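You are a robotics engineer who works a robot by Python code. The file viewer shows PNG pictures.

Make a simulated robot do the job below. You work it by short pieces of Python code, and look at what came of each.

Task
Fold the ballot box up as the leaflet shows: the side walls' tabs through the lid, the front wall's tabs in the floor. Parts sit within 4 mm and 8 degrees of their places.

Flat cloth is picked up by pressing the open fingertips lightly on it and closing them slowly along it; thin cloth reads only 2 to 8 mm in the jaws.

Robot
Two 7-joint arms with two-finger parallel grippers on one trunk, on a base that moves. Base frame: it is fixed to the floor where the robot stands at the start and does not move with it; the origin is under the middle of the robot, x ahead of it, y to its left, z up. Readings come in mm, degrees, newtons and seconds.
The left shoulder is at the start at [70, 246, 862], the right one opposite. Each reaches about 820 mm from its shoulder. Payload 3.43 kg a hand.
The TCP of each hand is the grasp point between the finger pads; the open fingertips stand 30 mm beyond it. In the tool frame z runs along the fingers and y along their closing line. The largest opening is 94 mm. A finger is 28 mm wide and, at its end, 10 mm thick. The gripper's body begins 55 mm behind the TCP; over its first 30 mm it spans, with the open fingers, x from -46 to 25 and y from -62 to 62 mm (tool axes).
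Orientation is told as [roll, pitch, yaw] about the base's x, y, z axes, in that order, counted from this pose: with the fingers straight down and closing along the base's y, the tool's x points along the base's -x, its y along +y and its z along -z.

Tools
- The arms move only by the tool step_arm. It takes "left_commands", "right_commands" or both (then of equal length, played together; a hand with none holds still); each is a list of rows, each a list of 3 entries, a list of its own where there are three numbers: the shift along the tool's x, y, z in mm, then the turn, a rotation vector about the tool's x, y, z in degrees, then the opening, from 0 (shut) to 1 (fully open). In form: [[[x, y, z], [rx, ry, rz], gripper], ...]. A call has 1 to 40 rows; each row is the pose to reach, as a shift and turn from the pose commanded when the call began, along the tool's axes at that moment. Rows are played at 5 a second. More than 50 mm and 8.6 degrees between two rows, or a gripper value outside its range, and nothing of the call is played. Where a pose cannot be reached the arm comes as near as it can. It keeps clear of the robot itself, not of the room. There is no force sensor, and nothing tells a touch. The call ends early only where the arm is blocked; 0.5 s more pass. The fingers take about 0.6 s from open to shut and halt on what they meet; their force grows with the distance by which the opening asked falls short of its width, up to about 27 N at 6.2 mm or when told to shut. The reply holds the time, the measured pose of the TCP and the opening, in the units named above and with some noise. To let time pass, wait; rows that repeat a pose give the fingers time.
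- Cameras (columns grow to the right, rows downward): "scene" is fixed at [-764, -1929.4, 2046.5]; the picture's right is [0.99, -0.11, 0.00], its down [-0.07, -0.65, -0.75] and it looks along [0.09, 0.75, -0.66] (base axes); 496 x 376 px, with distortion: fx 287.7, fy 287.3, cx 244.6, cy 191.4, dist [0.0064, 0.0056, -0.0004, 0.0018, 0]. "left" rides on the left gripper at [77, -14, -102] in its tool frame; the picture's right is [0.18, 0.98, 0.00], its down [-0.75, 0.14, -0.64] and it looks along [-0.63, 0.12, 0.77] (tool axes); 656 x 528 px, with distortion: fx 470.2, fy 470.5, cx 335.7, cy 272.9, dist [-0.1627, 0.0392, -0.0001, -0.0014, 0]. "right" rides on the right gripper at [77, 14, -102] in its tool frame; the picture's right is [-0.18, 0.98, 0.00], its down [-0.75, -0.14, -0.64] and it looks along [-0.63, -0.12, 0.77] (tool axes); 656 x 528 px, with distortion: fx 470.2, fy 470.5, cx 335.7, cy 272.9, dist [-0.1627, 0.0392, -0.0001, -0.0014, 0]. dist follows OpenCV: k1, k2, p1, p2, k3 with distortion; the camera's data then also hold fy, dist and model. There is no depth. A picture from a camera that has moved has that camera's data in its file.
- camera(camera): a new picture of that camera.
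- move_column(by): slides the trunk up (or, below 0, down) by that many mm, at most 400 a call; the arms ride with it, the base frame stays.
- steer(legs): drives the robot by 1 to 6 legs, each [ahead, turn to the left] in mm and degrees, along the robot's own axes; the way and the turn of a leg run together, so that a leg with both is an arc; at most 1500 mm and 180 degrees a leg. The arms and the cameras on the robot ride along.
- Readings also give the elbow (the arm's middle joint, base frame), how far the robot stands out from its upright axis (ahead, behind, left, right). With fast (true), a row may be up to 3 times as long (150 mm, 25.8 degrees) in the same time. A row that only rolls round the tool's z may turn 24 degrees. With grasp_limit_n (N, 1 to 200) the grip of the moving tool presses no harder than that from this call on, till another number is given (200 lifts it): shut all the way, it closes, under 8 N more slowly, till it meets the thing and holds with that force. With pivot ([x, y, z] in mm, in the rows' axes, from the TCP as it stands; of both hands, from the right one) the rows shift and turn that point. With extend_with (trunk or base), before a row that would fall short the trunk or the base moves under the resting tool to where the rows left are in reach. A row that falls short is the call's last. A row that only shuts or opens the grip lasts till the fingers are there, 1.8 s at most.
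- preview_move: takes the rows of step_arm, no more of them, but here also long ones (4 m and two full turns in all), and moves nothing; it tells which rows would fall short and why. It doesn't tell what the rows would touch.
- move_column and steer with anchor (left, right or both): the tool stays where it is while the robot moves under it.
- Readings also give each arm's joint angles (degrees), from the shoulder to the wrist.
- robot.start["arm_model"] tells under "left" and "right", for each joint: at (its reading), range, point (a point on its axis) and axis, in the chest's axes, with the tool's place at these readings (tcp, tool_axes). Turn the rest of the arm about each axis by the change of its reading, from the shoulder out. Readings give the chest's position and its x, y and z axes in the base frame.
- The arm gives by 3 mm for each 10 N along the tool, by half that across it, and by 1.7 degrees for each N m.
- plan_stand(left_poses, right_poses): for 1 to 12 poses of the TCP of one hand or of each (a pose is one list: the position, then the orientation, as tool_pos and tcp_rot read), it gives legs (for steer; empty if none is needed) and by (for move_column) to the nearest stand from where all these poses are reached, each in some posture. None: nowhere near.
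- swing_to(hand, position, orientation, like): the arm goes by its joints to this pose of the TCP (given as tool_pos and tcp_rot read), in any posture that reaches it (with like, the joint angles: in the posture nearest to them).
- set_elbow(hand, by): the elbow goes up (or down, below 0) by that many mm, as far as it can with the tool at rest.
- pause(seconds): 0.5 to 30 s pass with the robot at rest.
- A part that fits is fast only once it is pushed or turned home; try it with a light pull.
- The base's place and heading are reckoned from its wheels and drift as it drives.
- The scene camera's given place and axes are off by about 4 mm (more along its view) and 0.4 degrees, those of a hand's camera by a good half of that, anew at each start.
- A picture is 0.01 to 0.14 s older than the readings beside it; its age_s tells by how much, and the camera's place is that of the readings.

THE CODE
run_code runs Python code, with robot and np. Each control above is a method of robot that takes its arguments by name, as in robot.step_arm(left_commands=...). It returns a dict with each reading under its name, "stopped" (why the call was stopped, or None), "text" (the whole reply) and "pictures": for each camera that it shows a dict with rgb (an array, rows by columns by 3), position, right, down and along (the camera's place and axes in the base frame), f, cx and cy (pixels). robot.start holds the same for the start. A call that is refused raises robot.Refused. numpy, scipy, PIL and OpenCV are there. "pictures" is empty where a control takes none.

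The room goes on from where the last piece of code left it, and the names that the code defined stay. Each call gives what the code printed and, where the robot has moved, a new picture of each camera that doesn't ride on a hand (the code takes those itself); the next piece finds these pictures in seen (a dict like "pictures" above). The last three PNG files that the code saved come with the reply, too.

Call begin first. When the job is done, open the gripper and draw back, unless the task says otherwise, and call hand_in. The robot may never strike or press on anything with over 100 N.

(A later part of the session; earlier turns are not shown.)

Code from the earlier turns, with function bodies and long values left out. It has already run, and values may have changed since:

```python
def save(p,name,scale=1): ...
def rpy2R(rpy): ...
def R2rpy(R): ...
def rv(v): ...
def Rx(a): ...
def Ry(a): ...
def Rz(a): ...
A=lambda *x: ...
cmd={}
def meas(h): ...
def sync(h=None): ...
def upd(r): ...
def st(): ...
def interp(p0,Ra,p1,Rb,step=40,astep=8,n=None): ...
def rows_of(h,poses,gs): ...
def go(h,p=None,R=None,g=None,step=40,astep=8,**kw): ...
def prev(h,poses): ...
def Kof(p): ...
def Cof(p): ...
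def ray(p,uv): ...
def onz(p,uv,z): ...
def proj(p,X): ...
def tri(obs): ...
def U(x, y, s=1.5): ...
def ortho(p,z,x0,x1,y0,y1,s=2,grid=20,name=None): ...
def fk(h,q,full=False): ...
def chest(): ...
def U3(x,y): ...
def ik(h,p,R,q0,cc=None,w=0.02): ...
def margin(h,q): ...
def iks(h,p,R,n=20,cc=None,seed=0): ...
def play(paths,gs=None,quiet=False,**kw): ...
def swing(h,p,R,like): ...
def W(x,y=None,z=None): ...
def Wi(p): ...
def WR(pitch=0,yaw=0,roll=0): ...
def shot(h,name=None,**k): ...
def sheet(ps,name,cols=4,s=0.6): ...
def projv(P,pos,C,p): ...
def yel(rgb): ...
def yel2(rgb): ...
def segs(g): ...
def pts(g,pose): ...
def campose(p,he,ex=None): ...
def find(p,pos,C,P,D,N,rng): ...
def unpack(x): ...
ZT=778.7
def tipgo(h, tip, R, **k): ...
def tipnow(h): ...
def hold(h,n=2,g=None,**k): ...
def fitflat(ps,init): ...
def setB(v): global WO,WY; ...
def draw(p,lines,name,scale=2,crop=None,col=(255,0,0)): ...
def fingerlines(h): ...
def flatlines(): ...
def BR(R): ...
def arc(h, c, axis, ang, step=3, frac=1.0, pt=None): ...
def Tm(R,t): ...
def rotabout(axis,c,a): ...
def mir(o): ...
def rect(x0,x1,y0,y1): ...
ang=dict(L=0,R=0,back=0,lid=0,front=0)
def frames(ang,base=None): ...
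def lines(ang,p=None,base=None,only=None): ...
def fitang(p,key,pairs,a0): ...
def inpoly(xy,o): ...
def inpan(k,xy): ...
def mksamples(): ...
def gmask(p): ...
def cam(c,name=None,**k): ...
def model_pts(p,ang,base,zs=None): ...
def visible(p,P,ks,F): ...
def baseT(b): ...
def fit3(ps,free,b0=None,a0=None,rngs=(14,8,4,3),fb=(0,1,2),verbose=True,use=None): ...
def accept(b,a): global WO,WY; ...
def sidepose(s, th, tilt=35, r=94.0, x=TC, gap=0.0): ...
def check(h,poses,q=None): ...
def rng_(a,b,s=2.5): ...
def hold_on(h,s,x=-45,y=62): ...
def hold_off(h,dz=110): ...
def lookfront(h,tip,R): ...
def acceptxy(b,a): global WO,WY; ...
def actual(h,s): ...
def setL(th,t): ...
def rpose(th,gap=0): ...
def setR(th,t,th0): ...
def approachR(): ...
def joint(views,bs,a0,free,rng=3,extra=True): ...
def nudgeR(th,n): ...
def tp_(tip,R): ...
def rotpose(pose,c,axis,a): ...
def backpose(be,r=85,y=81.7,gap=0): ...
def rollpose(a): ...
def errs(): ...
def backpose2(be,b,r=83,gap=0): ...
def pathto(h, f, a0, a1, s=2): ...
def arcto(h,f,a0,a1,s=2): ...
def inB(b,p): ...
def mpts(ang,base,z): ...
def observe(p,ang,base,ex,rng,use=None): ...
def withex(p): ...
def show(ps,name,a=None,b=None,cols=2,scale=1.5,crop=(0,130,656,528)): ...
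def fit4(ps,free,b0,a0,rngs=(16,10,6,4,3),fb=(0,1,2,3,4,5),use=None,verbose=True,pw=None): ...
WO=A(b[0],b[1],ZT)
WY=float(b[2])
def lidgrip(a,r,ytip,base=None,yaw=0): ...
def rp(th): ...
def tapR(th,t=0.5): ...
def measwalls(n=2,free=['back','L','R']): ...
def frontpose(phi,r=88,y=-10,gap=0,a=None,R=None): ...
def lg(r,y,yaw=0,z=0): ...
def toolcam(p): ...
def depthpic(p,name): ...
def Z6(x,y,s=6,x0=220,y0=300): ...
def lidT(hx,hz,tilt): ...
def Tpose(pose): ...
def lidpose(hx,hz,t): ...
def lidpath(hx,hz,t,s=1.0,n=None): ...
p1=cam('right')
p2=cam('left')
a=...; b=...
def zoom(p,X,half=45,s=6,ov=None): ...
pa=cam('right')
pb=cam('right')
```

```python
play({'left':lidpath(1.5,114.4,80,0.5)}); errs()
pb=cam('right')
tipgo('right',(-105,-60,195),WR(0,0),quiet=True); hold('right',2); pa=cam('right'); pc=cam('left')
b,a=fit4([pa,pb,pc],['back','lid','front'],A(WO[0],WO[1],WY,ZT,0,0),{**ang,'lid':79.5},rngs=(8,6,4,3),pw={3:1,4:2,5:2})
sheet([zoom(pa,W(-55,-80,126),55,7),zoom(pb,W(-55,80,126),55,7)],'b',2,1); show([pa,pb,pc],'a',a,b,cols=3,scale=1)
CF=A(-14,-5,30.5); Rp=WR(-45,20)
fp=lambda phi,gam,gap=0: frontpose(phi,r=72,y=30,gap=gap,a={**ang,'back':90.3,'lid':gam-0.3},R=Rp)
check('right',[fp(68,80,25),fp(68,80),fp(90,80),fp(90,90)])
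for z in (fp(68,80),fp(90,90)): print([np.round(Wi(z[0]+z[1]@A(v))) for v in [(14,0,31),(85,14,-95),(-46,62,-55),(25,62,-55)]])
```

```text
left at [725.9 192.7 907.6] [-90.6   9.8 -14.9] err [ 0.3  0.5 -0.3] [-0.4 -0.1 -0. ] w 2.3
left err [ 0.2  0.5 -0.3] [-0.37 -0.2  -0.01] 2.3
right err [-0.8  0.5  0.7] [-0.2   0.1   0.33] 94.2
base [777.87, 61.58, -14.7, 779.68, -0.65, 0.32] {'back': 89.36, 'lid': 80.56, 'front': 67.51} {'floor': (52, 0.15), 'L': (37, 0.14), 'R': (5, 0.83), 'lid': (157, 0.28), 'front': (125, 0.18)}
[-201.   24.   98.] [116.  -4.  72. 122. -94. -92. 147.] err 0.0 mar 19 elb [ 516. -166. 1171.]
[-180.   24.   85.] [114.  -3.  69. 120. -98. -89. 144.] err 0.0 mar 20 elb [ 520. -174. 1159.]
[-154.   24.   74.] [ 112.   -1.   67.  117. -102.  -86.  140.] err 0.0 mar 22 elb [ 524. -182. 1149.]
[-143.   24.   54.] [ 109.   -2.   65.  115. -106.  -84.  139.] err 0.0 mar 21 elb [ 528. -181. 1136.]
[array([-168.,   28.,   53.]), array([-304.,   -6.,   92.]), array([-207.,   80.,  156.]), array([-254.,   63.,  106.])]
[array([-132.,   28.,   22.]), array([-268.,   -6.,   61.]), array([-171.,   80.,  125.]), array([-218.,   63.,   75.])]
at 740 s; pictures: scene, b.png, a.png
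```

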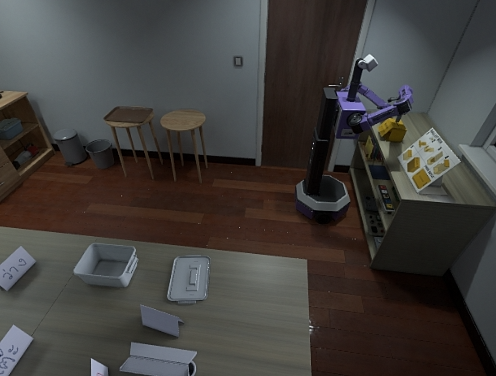

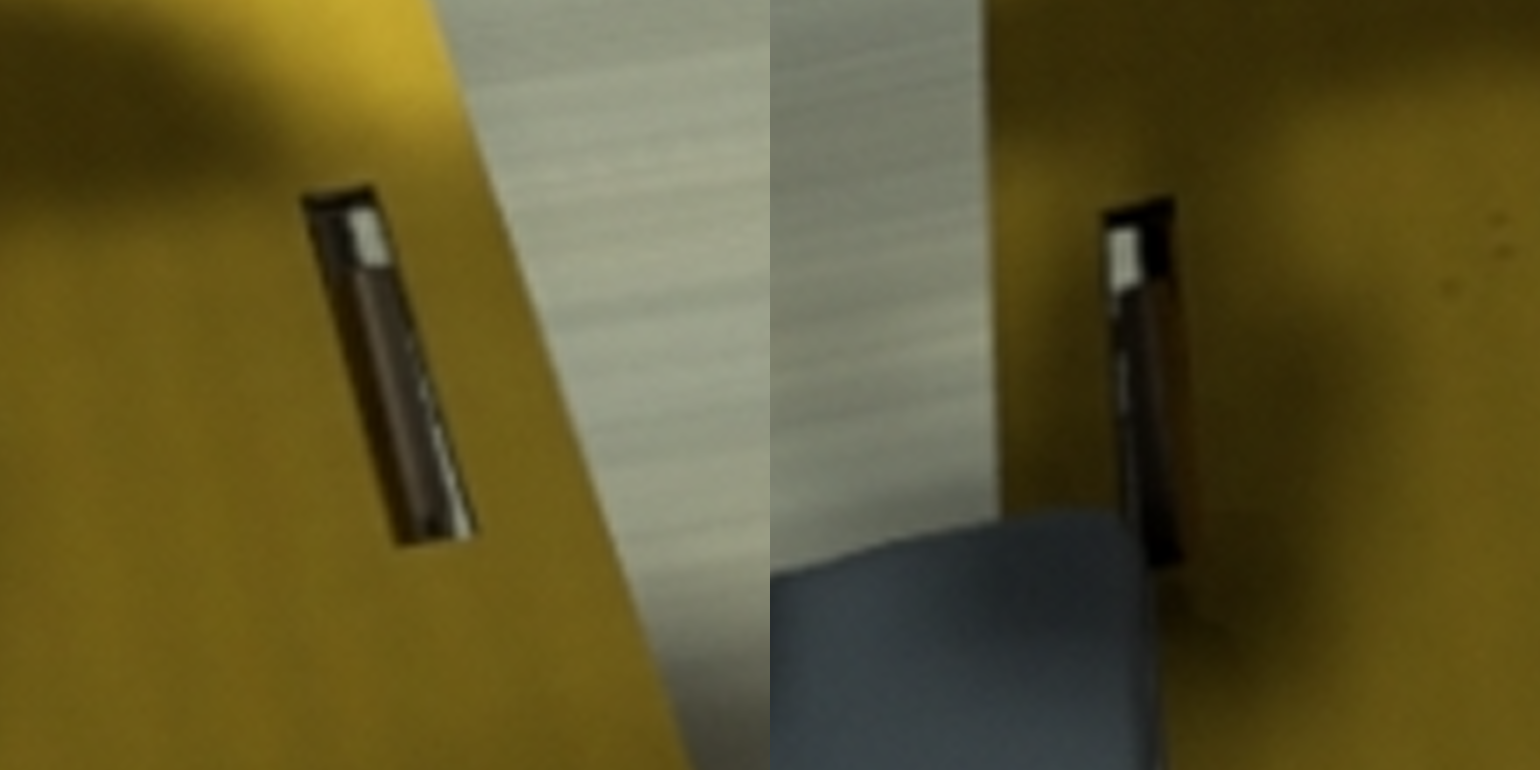

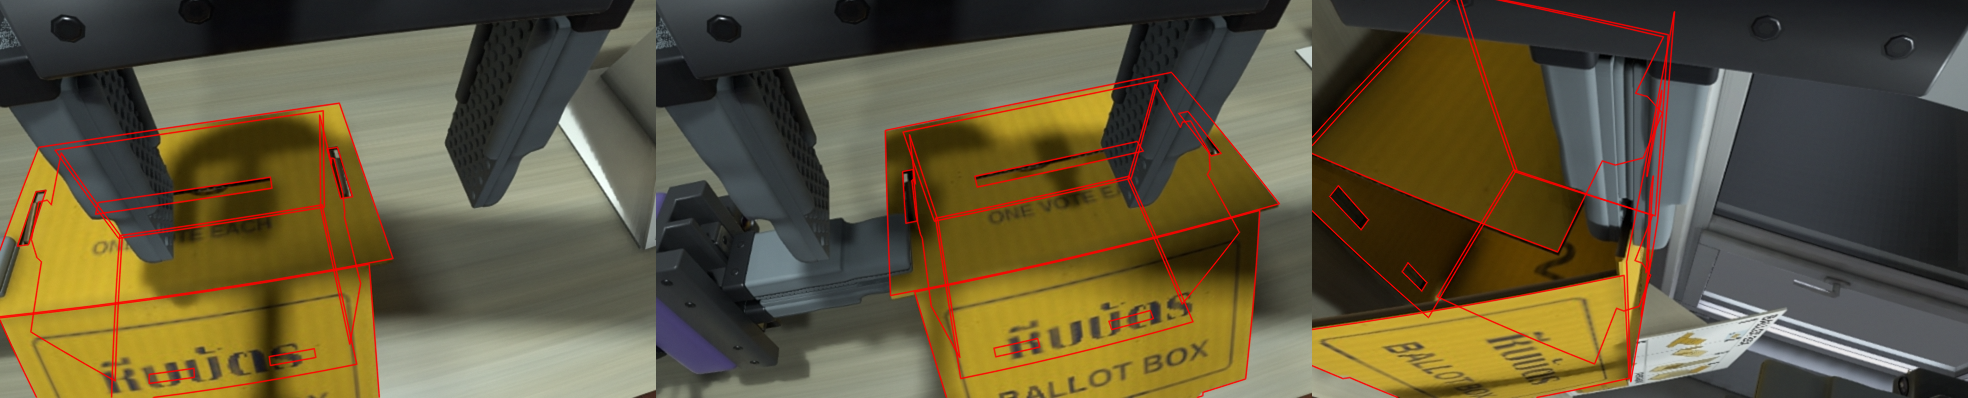

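```python
hold('right',4,g=0.0)
P0=fp(68,80,25)
path=interp(*cmd['right'],P0[0]+A(0,0,115),P0[1],25,6); path+=interp(*path[-1],*P0,20)
print(prev('right',path))
play({'right':path}); pa=cam('right')
go('right',*fp(67,80),step=5,quiet=True)
play({'right':[fp(x,80) for x in rng_(67,88,1)]}); errs()
pb=cam('right'); pc=cam('left')
b,a=fit4([pb,pc],['back','lid','front'],A(WO[0],WO[1],WY,ZT,0,0),{**ang,'lid':79.5,'front':88},rngs=(12,8,6,4,3),pw={3:1,4:2,5:2})
show([pb,pc],'a',a,b); sheet([pb,pc],'b',2,1.5)
```

```text
right at [ 661.5   32.8 1004.5] [  0.    0.1 -14.3] err [-0.8  2.8  0.8] [0.  0.1 0.4] w 0.0
every row is in reach
right at [590.  136.6 876.9] [  0.2 -44.7   5.3] err [-1.   1.   0.2] [0.1 0.3 0.2] w 0.0
right at [632.7 125.2 854.4] [  0.3 -44.6   5.3] err [-1.1  0.9  0.8] [0.2 0.4 0.2] w 0.0
left err [ 0.7  0.6 -0.4] [-0.37 -0.2  -0.01] 2.3
right err [-1.3  0.6  0.8] [0.06 0.45 0.24] 0.0
base [778.37, 60.61, -14.48, 779.44, -0.45, 0.17] {'back': 89.34, 'lid': 80.82, 'front': 85.63} {'floor': (97, 0.15), 'L': (31, 0.11), 'R': (4, 0.81), 'front': (118, 0.14)}
at 751 s; pictures: scene, a.png, b.png
```

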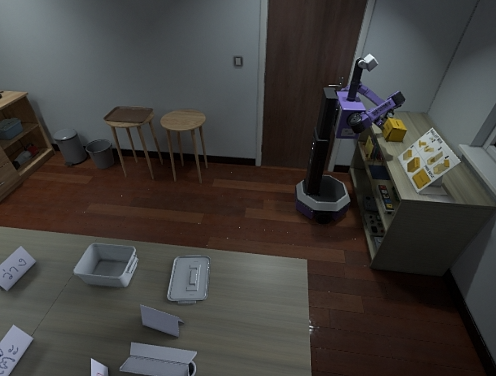

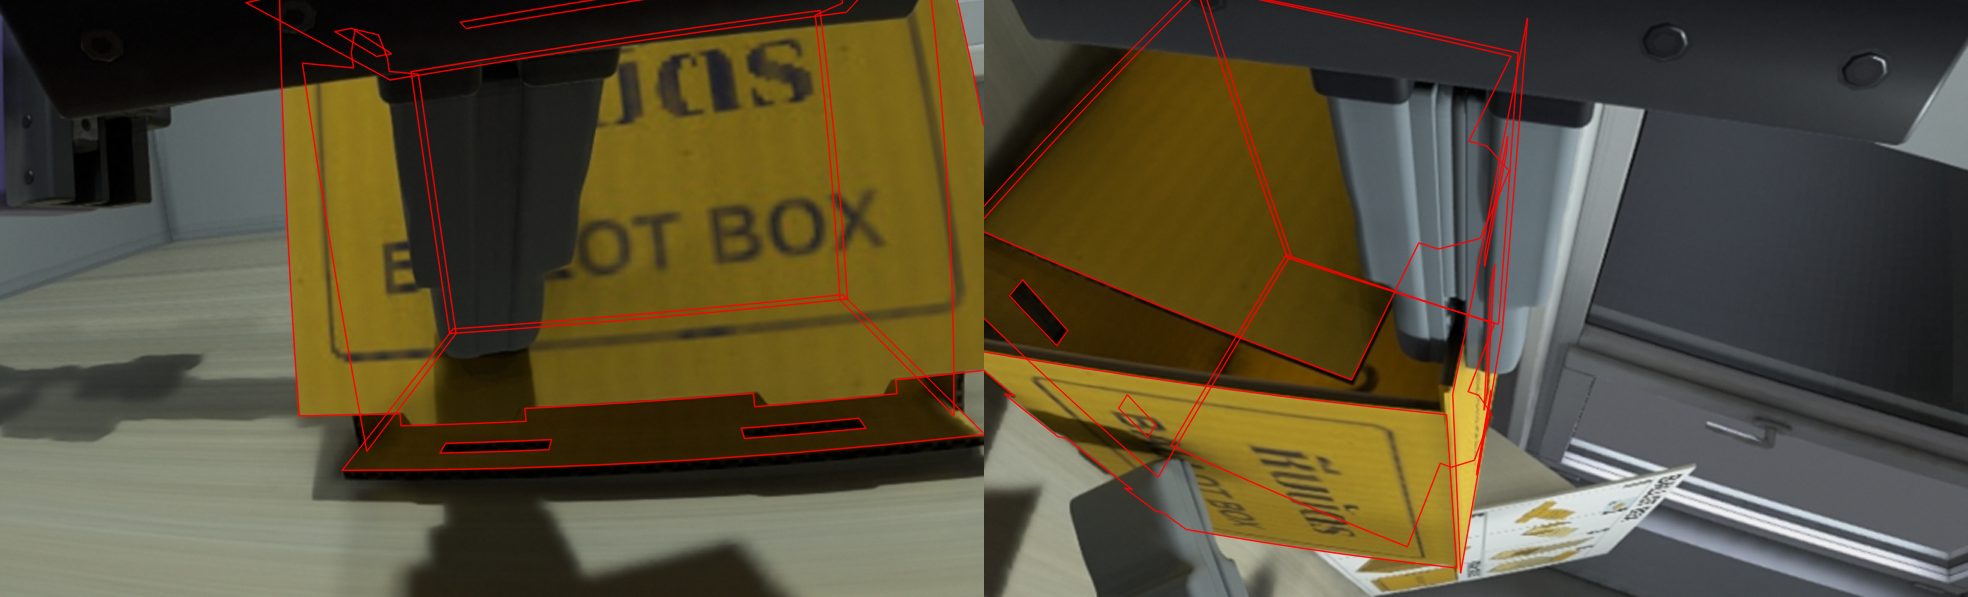

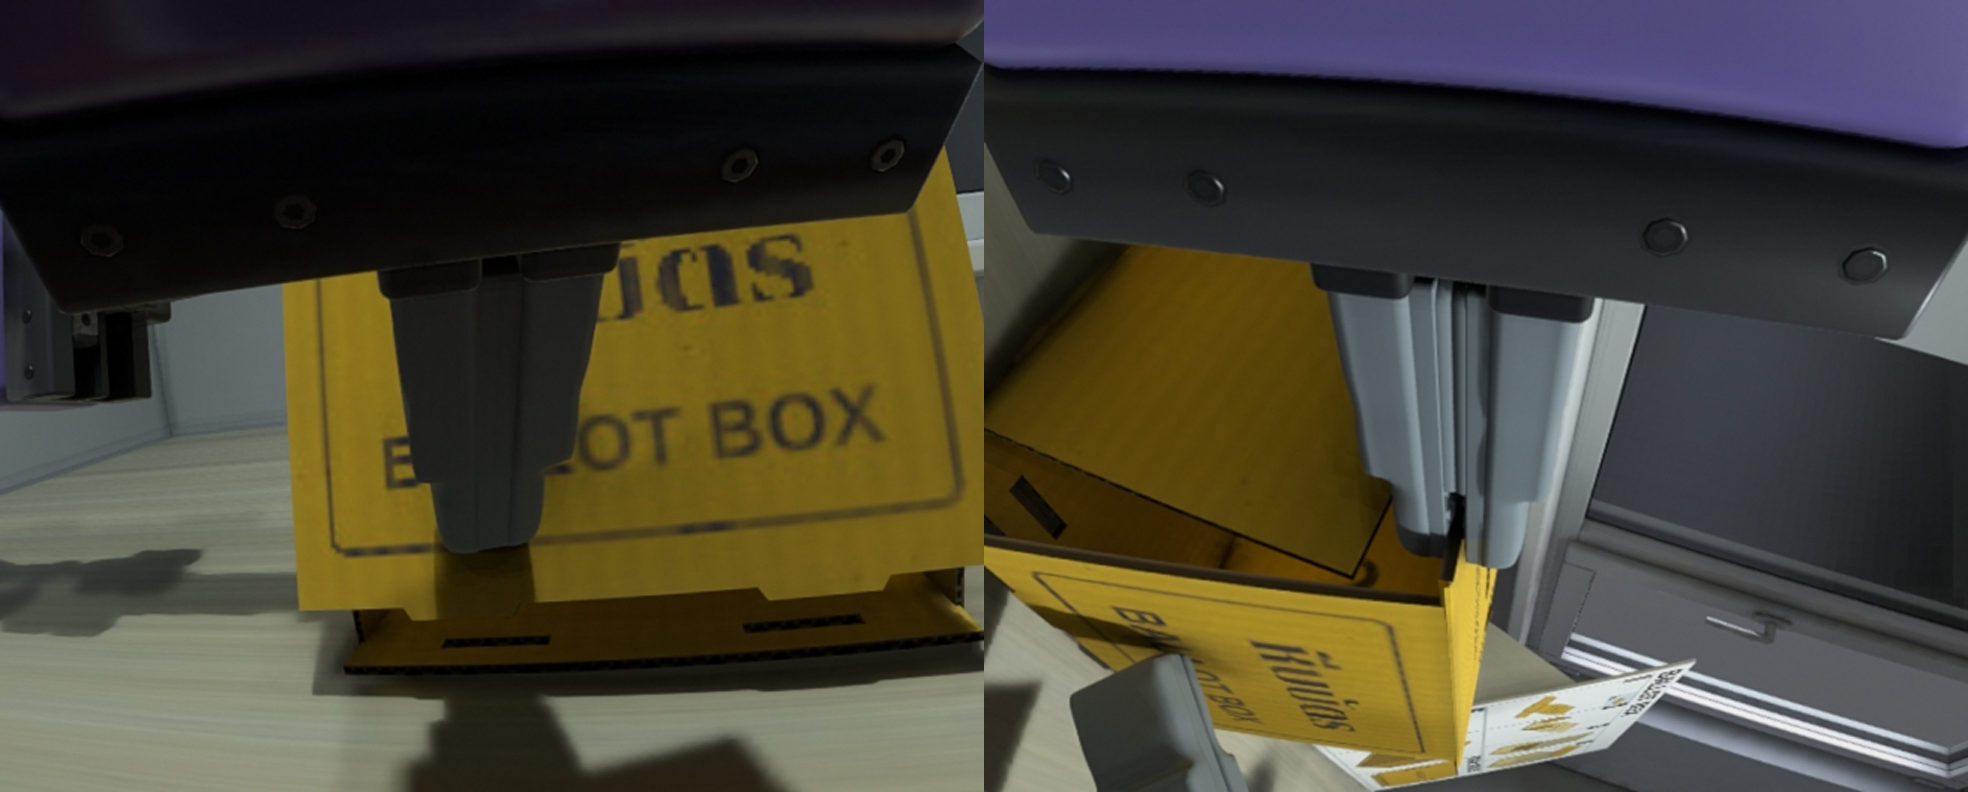

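```python
play({'right':[fp(x,80) for x in rng_(88,92.4,0.8)]},quiet=True)
n=14
play({'left':lidpath(1.5,114.4,86.8,n=n),'right':[fp(92.4+1.2*i/n,80+6.8*i/n) for i in range(1,n+1)]}); hold('right',2); errs()
pb=cam('right'); pc=cam('left')
b,a=fit4([pb,pc],['back','lid','front'],A(WO[0],WO[1],WY,ZT,0,0),{**ang,'back':90,'lid':87,'front':91},rngs=(8,6,4,3),pw={3:1,4:2,5:2,'back':1})
def tipxz(a): return np.round((frames(a,np.eye(4))['front']@A(337.5,40,1.5,1))[:3],2)
print(tipxz(a))
show([pb,pc],'a',a,b); sheet([pb,pc],'b',2,1.5)
```

```text
left at [724.4 192.5 897.6] [-90.6   3.  -14.7] err [-0.1 -0.   0. ] [-0.4 -0.1  0.1] w 2.3
right at [645.6 121.8 839.4] [  0.4 -44.6   5.3] err [-1.7  1.   0.6] [0.2 0.4 0.3] w 0.0
left err [-0.1 -0.1 -0.2] [-0.39 -0.3   0.04] 2.3
right err [-1.8  0.6  0.7] [0.13 0.47 0.31] 0.0
base [781.46, 61.3, -14.32, 778.58, -0.55, -0.14] {'back': 89.69, 'lid': 87.26, 'front': 89.76} {'floor': (70, 0.17), 'L': (26, 0.23), 'R': (1, 0.32), 'front': (107, 0.21)}
[-115.99   40.      5.85]
at 756 s; pictures: scene, a.png, b.png
```

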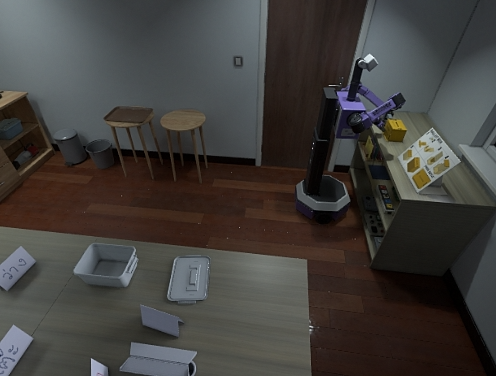

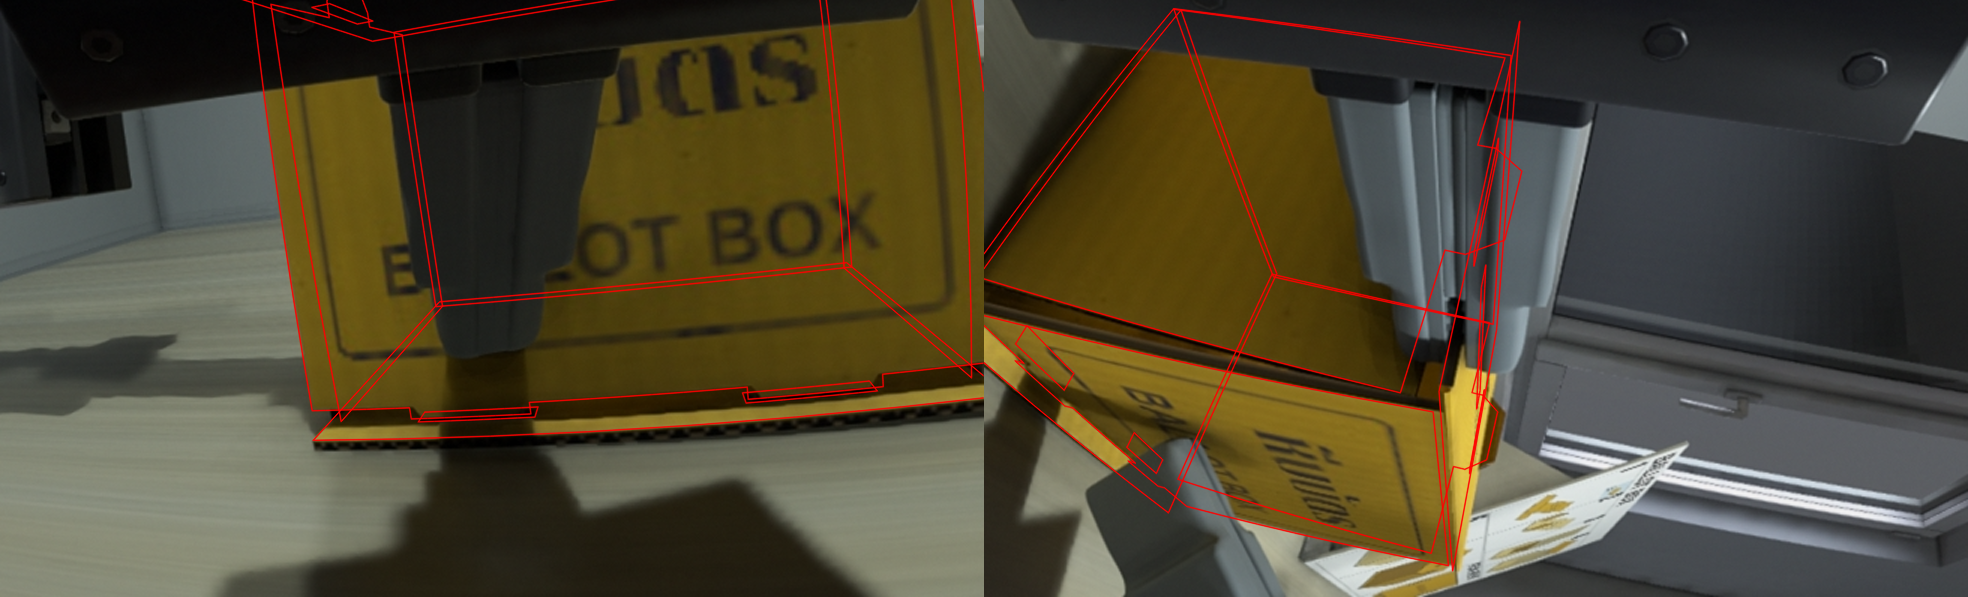

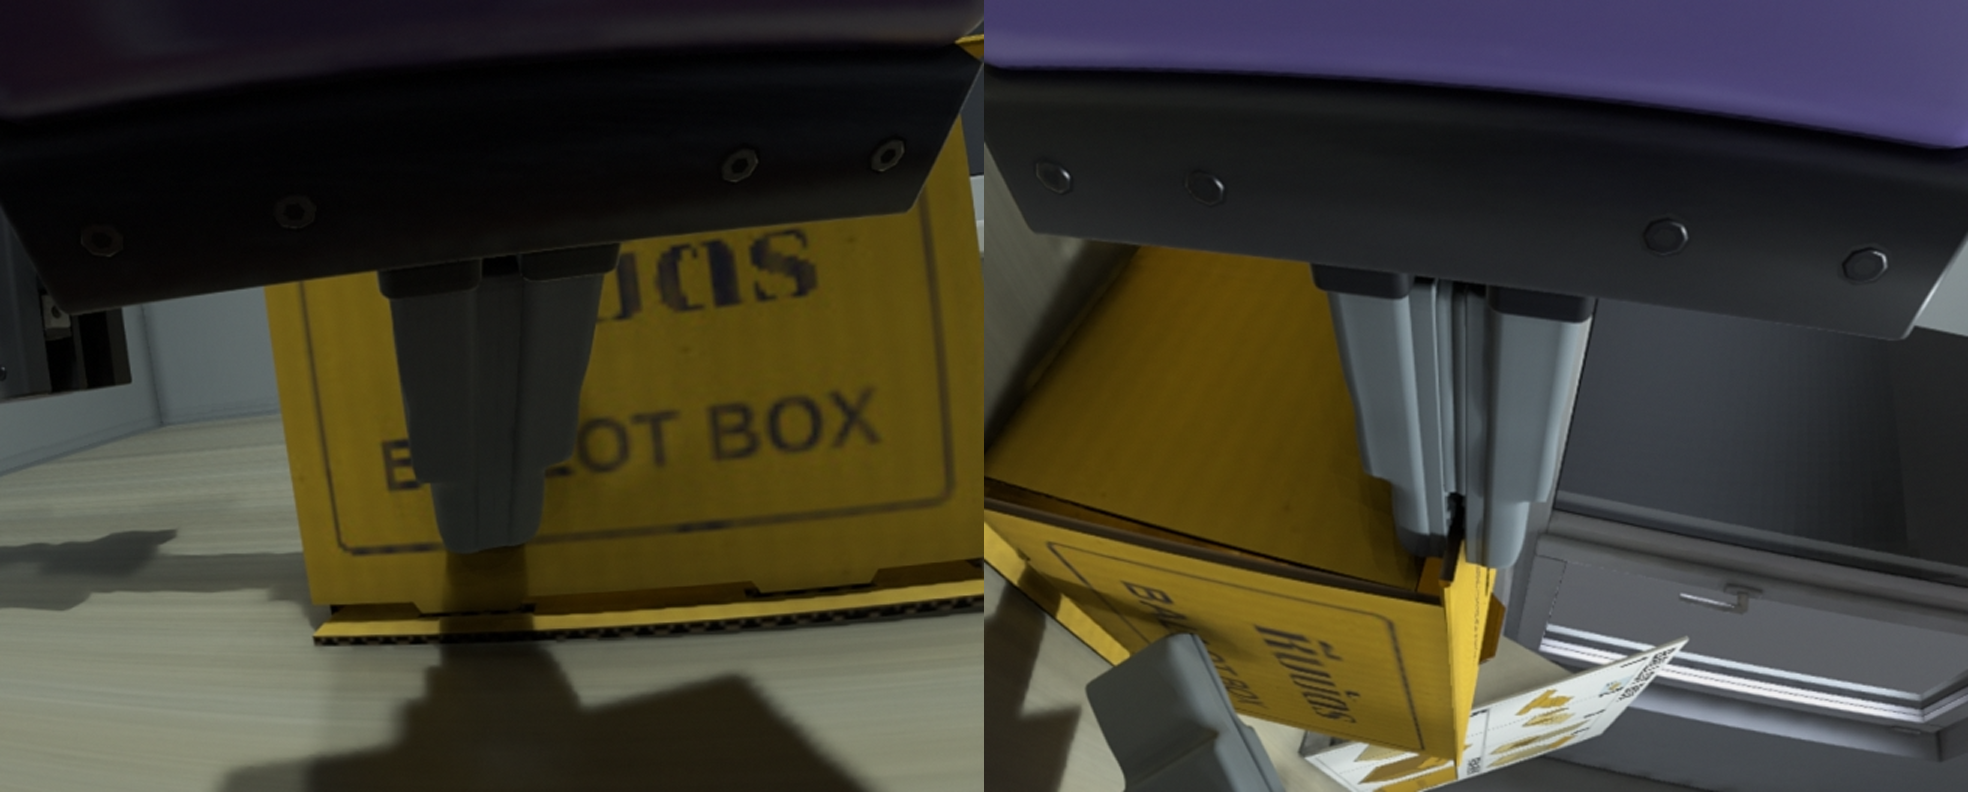

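```python
go('right',cmd['right'][0]+Rz(WY)@A(4,0,0),step=0.6); hold('right',2); errs()
pb=cam('right'); pc=cam('left')
b,a=fit4([pb,pc],['back','lid','front'],b,{**a,'front':92},rngs=(6,4,3),pw={3:1,4:2,5:2,'back':1})
print(tipxz(a))
show([pb,pc],'a',a,b); sheet([pb,pc],'b',2,1.5)
```

```text
right at [648.6 121.  839.1] [  0.4 -44.6   5.3] err [-2.5  1.2  0.3] [0.2 0.4 0.3] w 0.0
left err [ 0.  -0.  -0.3] [-0.48 -0.2   0.45] 2.3
right err [-2.3  0.6  0.3] [0.13 0.47 0.31] 0.0
base [780.33, 62.34, -14.19, 779.52, -0.77, 0.02] {'back': 89.88, 'lid': 88.88, 'front': 91.26} {'floor': (24, 0.15), 'L': (26, 0.28), 'R': (9, 0.37), 'front': (103, 0.11)}
[-109.91   40.      2.2 ]
at 758 s; pictures: scene, a.png, b.png
```

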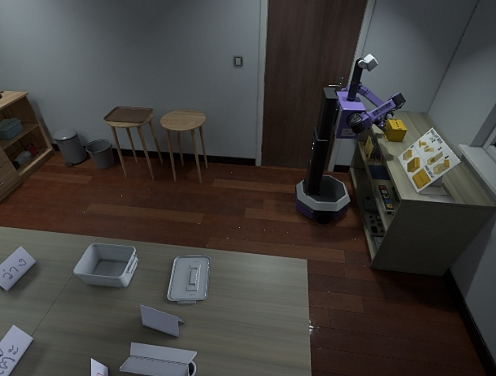

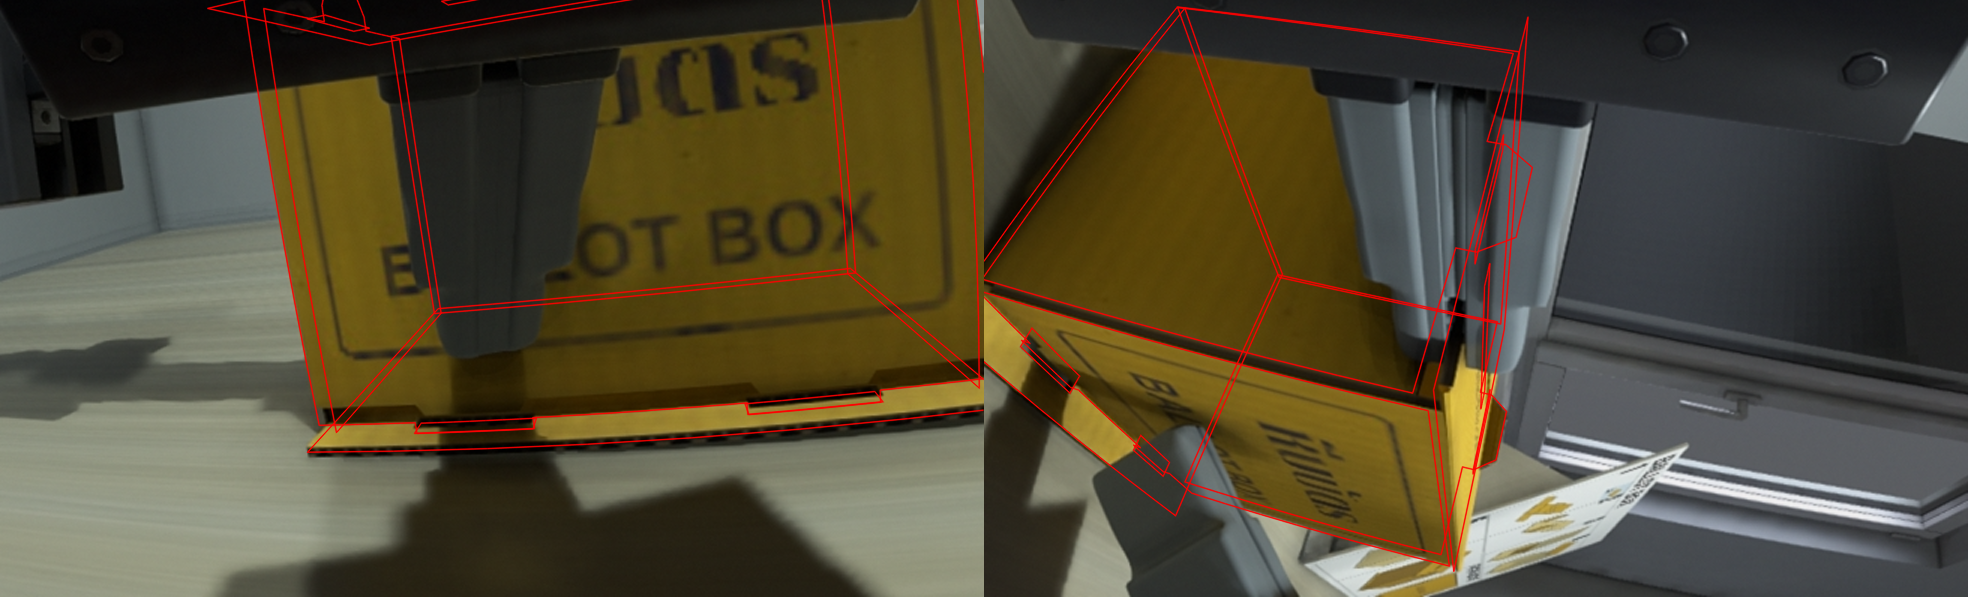

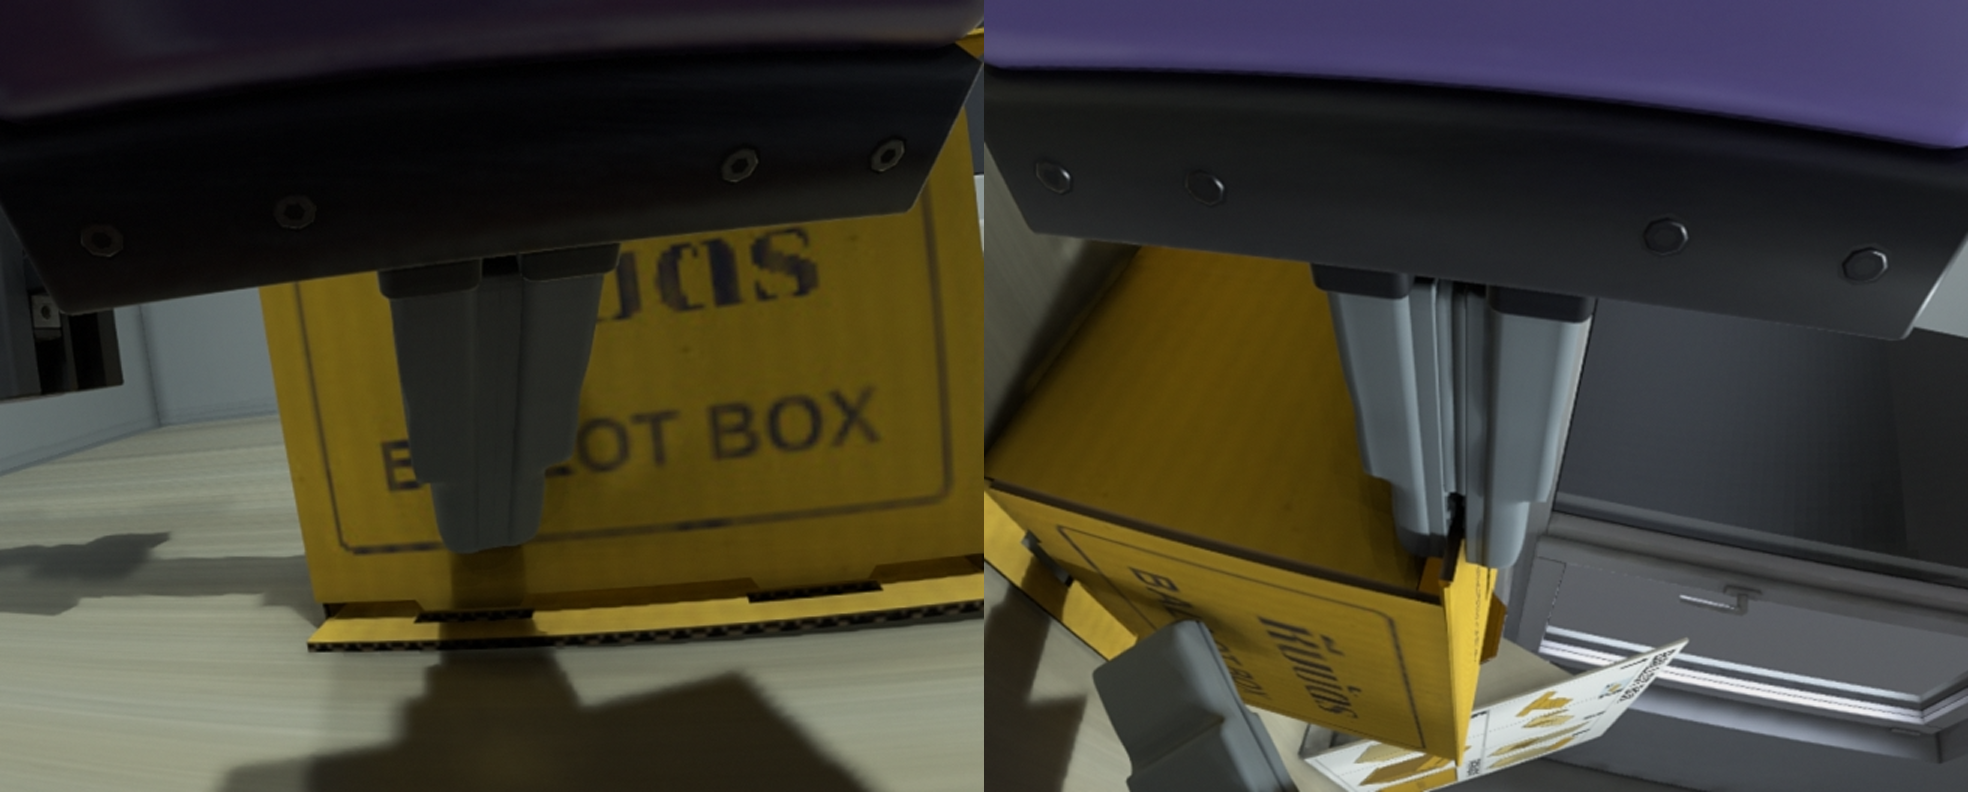

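```python
pR,RR=cmd['right']; n=10
play({'left':lidpath(1.5,114.4,89.9,n=n),'right':[(pR+Rz(WY)@A(0.3,0,-5.9)*i/n,RR) for i in range(1,n+1)]}); hold('right',2); errs()
pb=cam('right'); pc=cam('left')
sheet([pb,pc],'b',2,1.5)
sheet([draw(pb,[],None,4,(190,360,656,460)),],'c',1,1)
```

```text
left at [725.9 191.7 895.8] [-90.3   0.6 -14.6] err [ 1.5 -0.9  3. ] [0.  0.5 0.2] w 2.3
right at [651.3 121.3 835.6] [  0.3 -44.9   5.3] err [-0.1  1.6  2.7] [0.2 0.1 0.2] w 0.0
right at [648.6 120.5 833.7] [  0.2 -44.9   5.4] err [-2.8  0.8  0.8] [0.1 0.1 0.3] w 0.0
left err [ 1.7 -0.3  3. ] [-0.19  0.4   0.02] 2.3
right err [-2.9  0.1  0.8] [0.1  0.14 0.27] 0.0
at 761 s; pictures: scene, b.png, c.png
```

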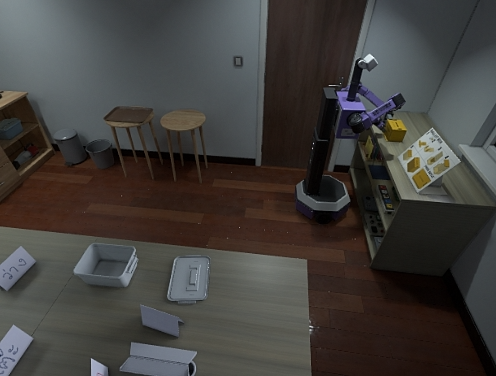

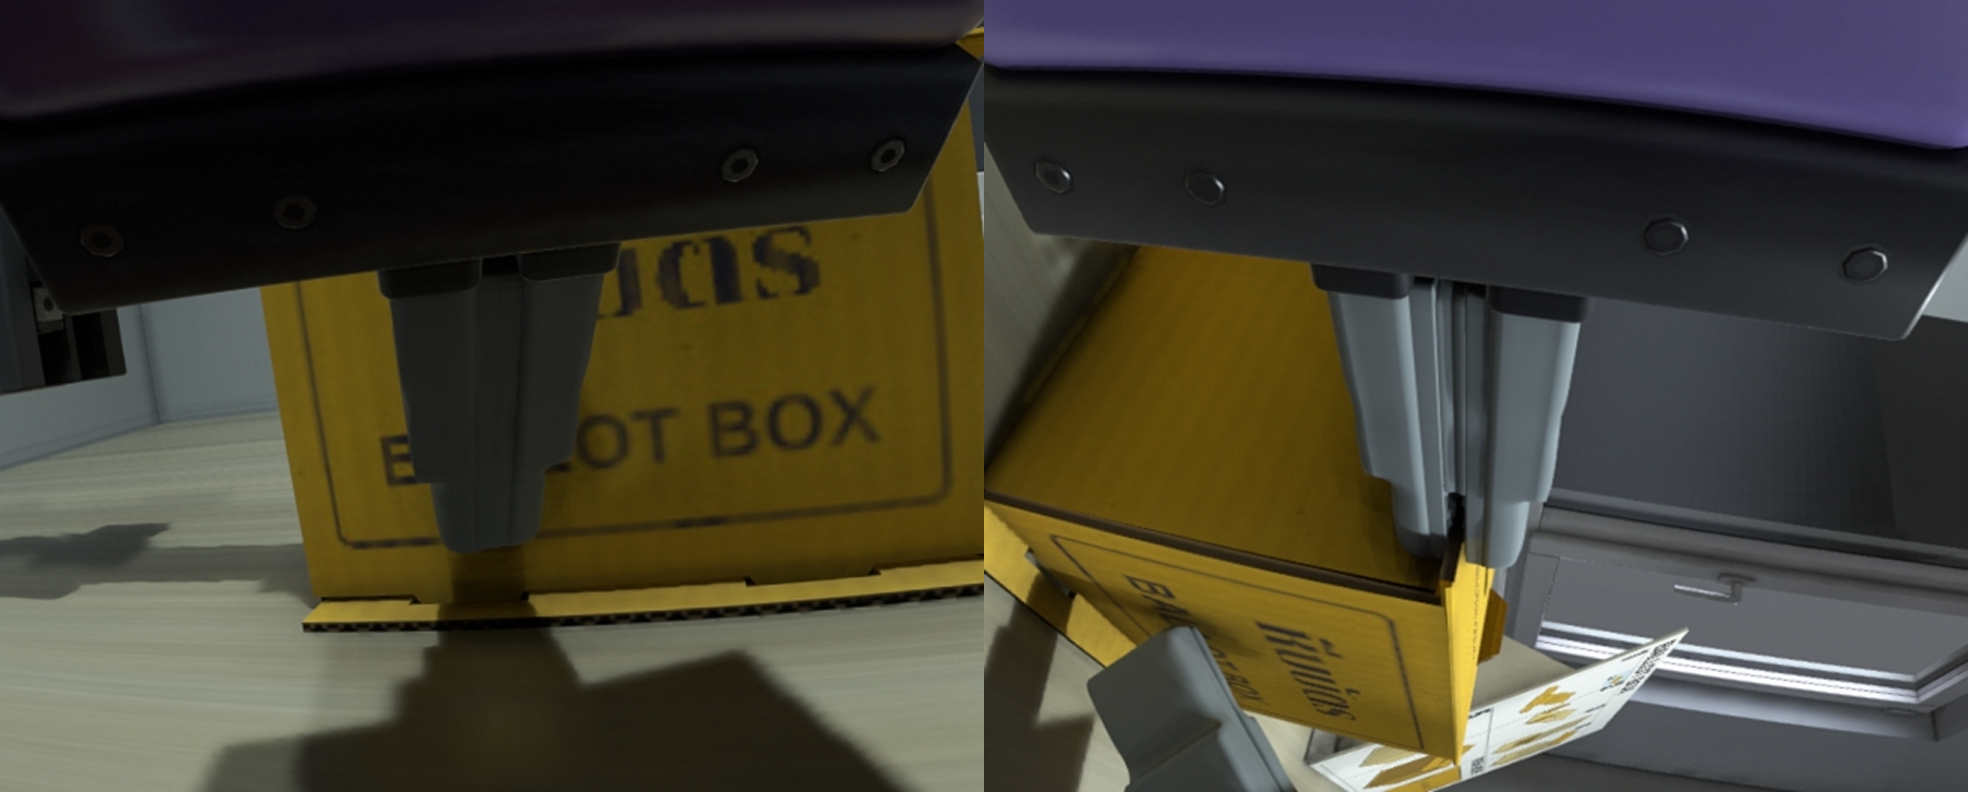

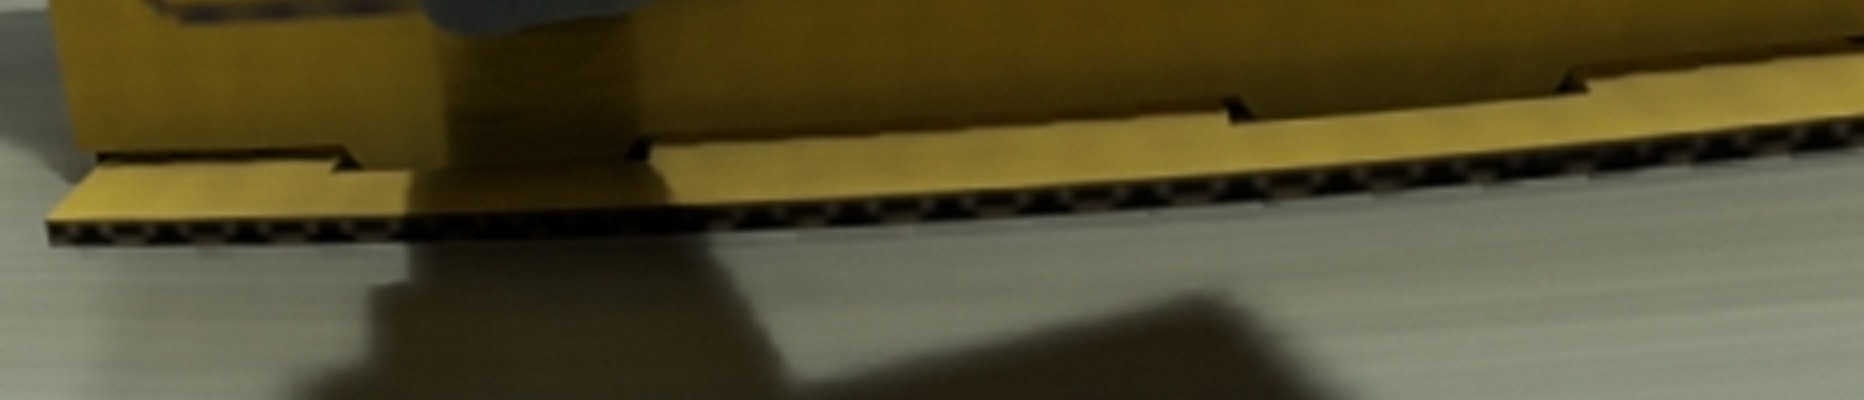

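```python
def crop(p,box,s,gain=1.0):
    im=draw(p,[],None,s,box).astype('f4'); return (255*np.clip(im*gain/255,0,1)**0.7).astype('u1')
sheet([crop(pb,(255,380,375,430),10,1.5),crop(pb,(480,365,600,415),10,1.5)],'a',1,1)
sheet([crop(pc,(0,300,130,460),6,1.5),crop(pc,(240,320,370,480),6,1.5)],'b',2,1)
b1,a1=fit4([pb,pc],['back','lid','front'],b,{**a,'back':89.9,'lid':89.2,'front':90.5},rngs=(4,3,2),pw={3:1,4:2,5:2,'back':1}); print(tipxz(a1))
show([pb,pc],'c',a1,b1)
```

```text
base [782.43, 61.76, -13.69, 779.98, -0.03, -0.27] {'back': 91.37, 'lid': 87.76, 'front': 91.04} {'floor': (54, 0.1), 'L': (27, 0.16), 'R': (9, 0.23), 'front': (43, 0.07)}
[-112.54   40.      1.44]
at 761 s; pictures: a.png, b.png, c.png
```

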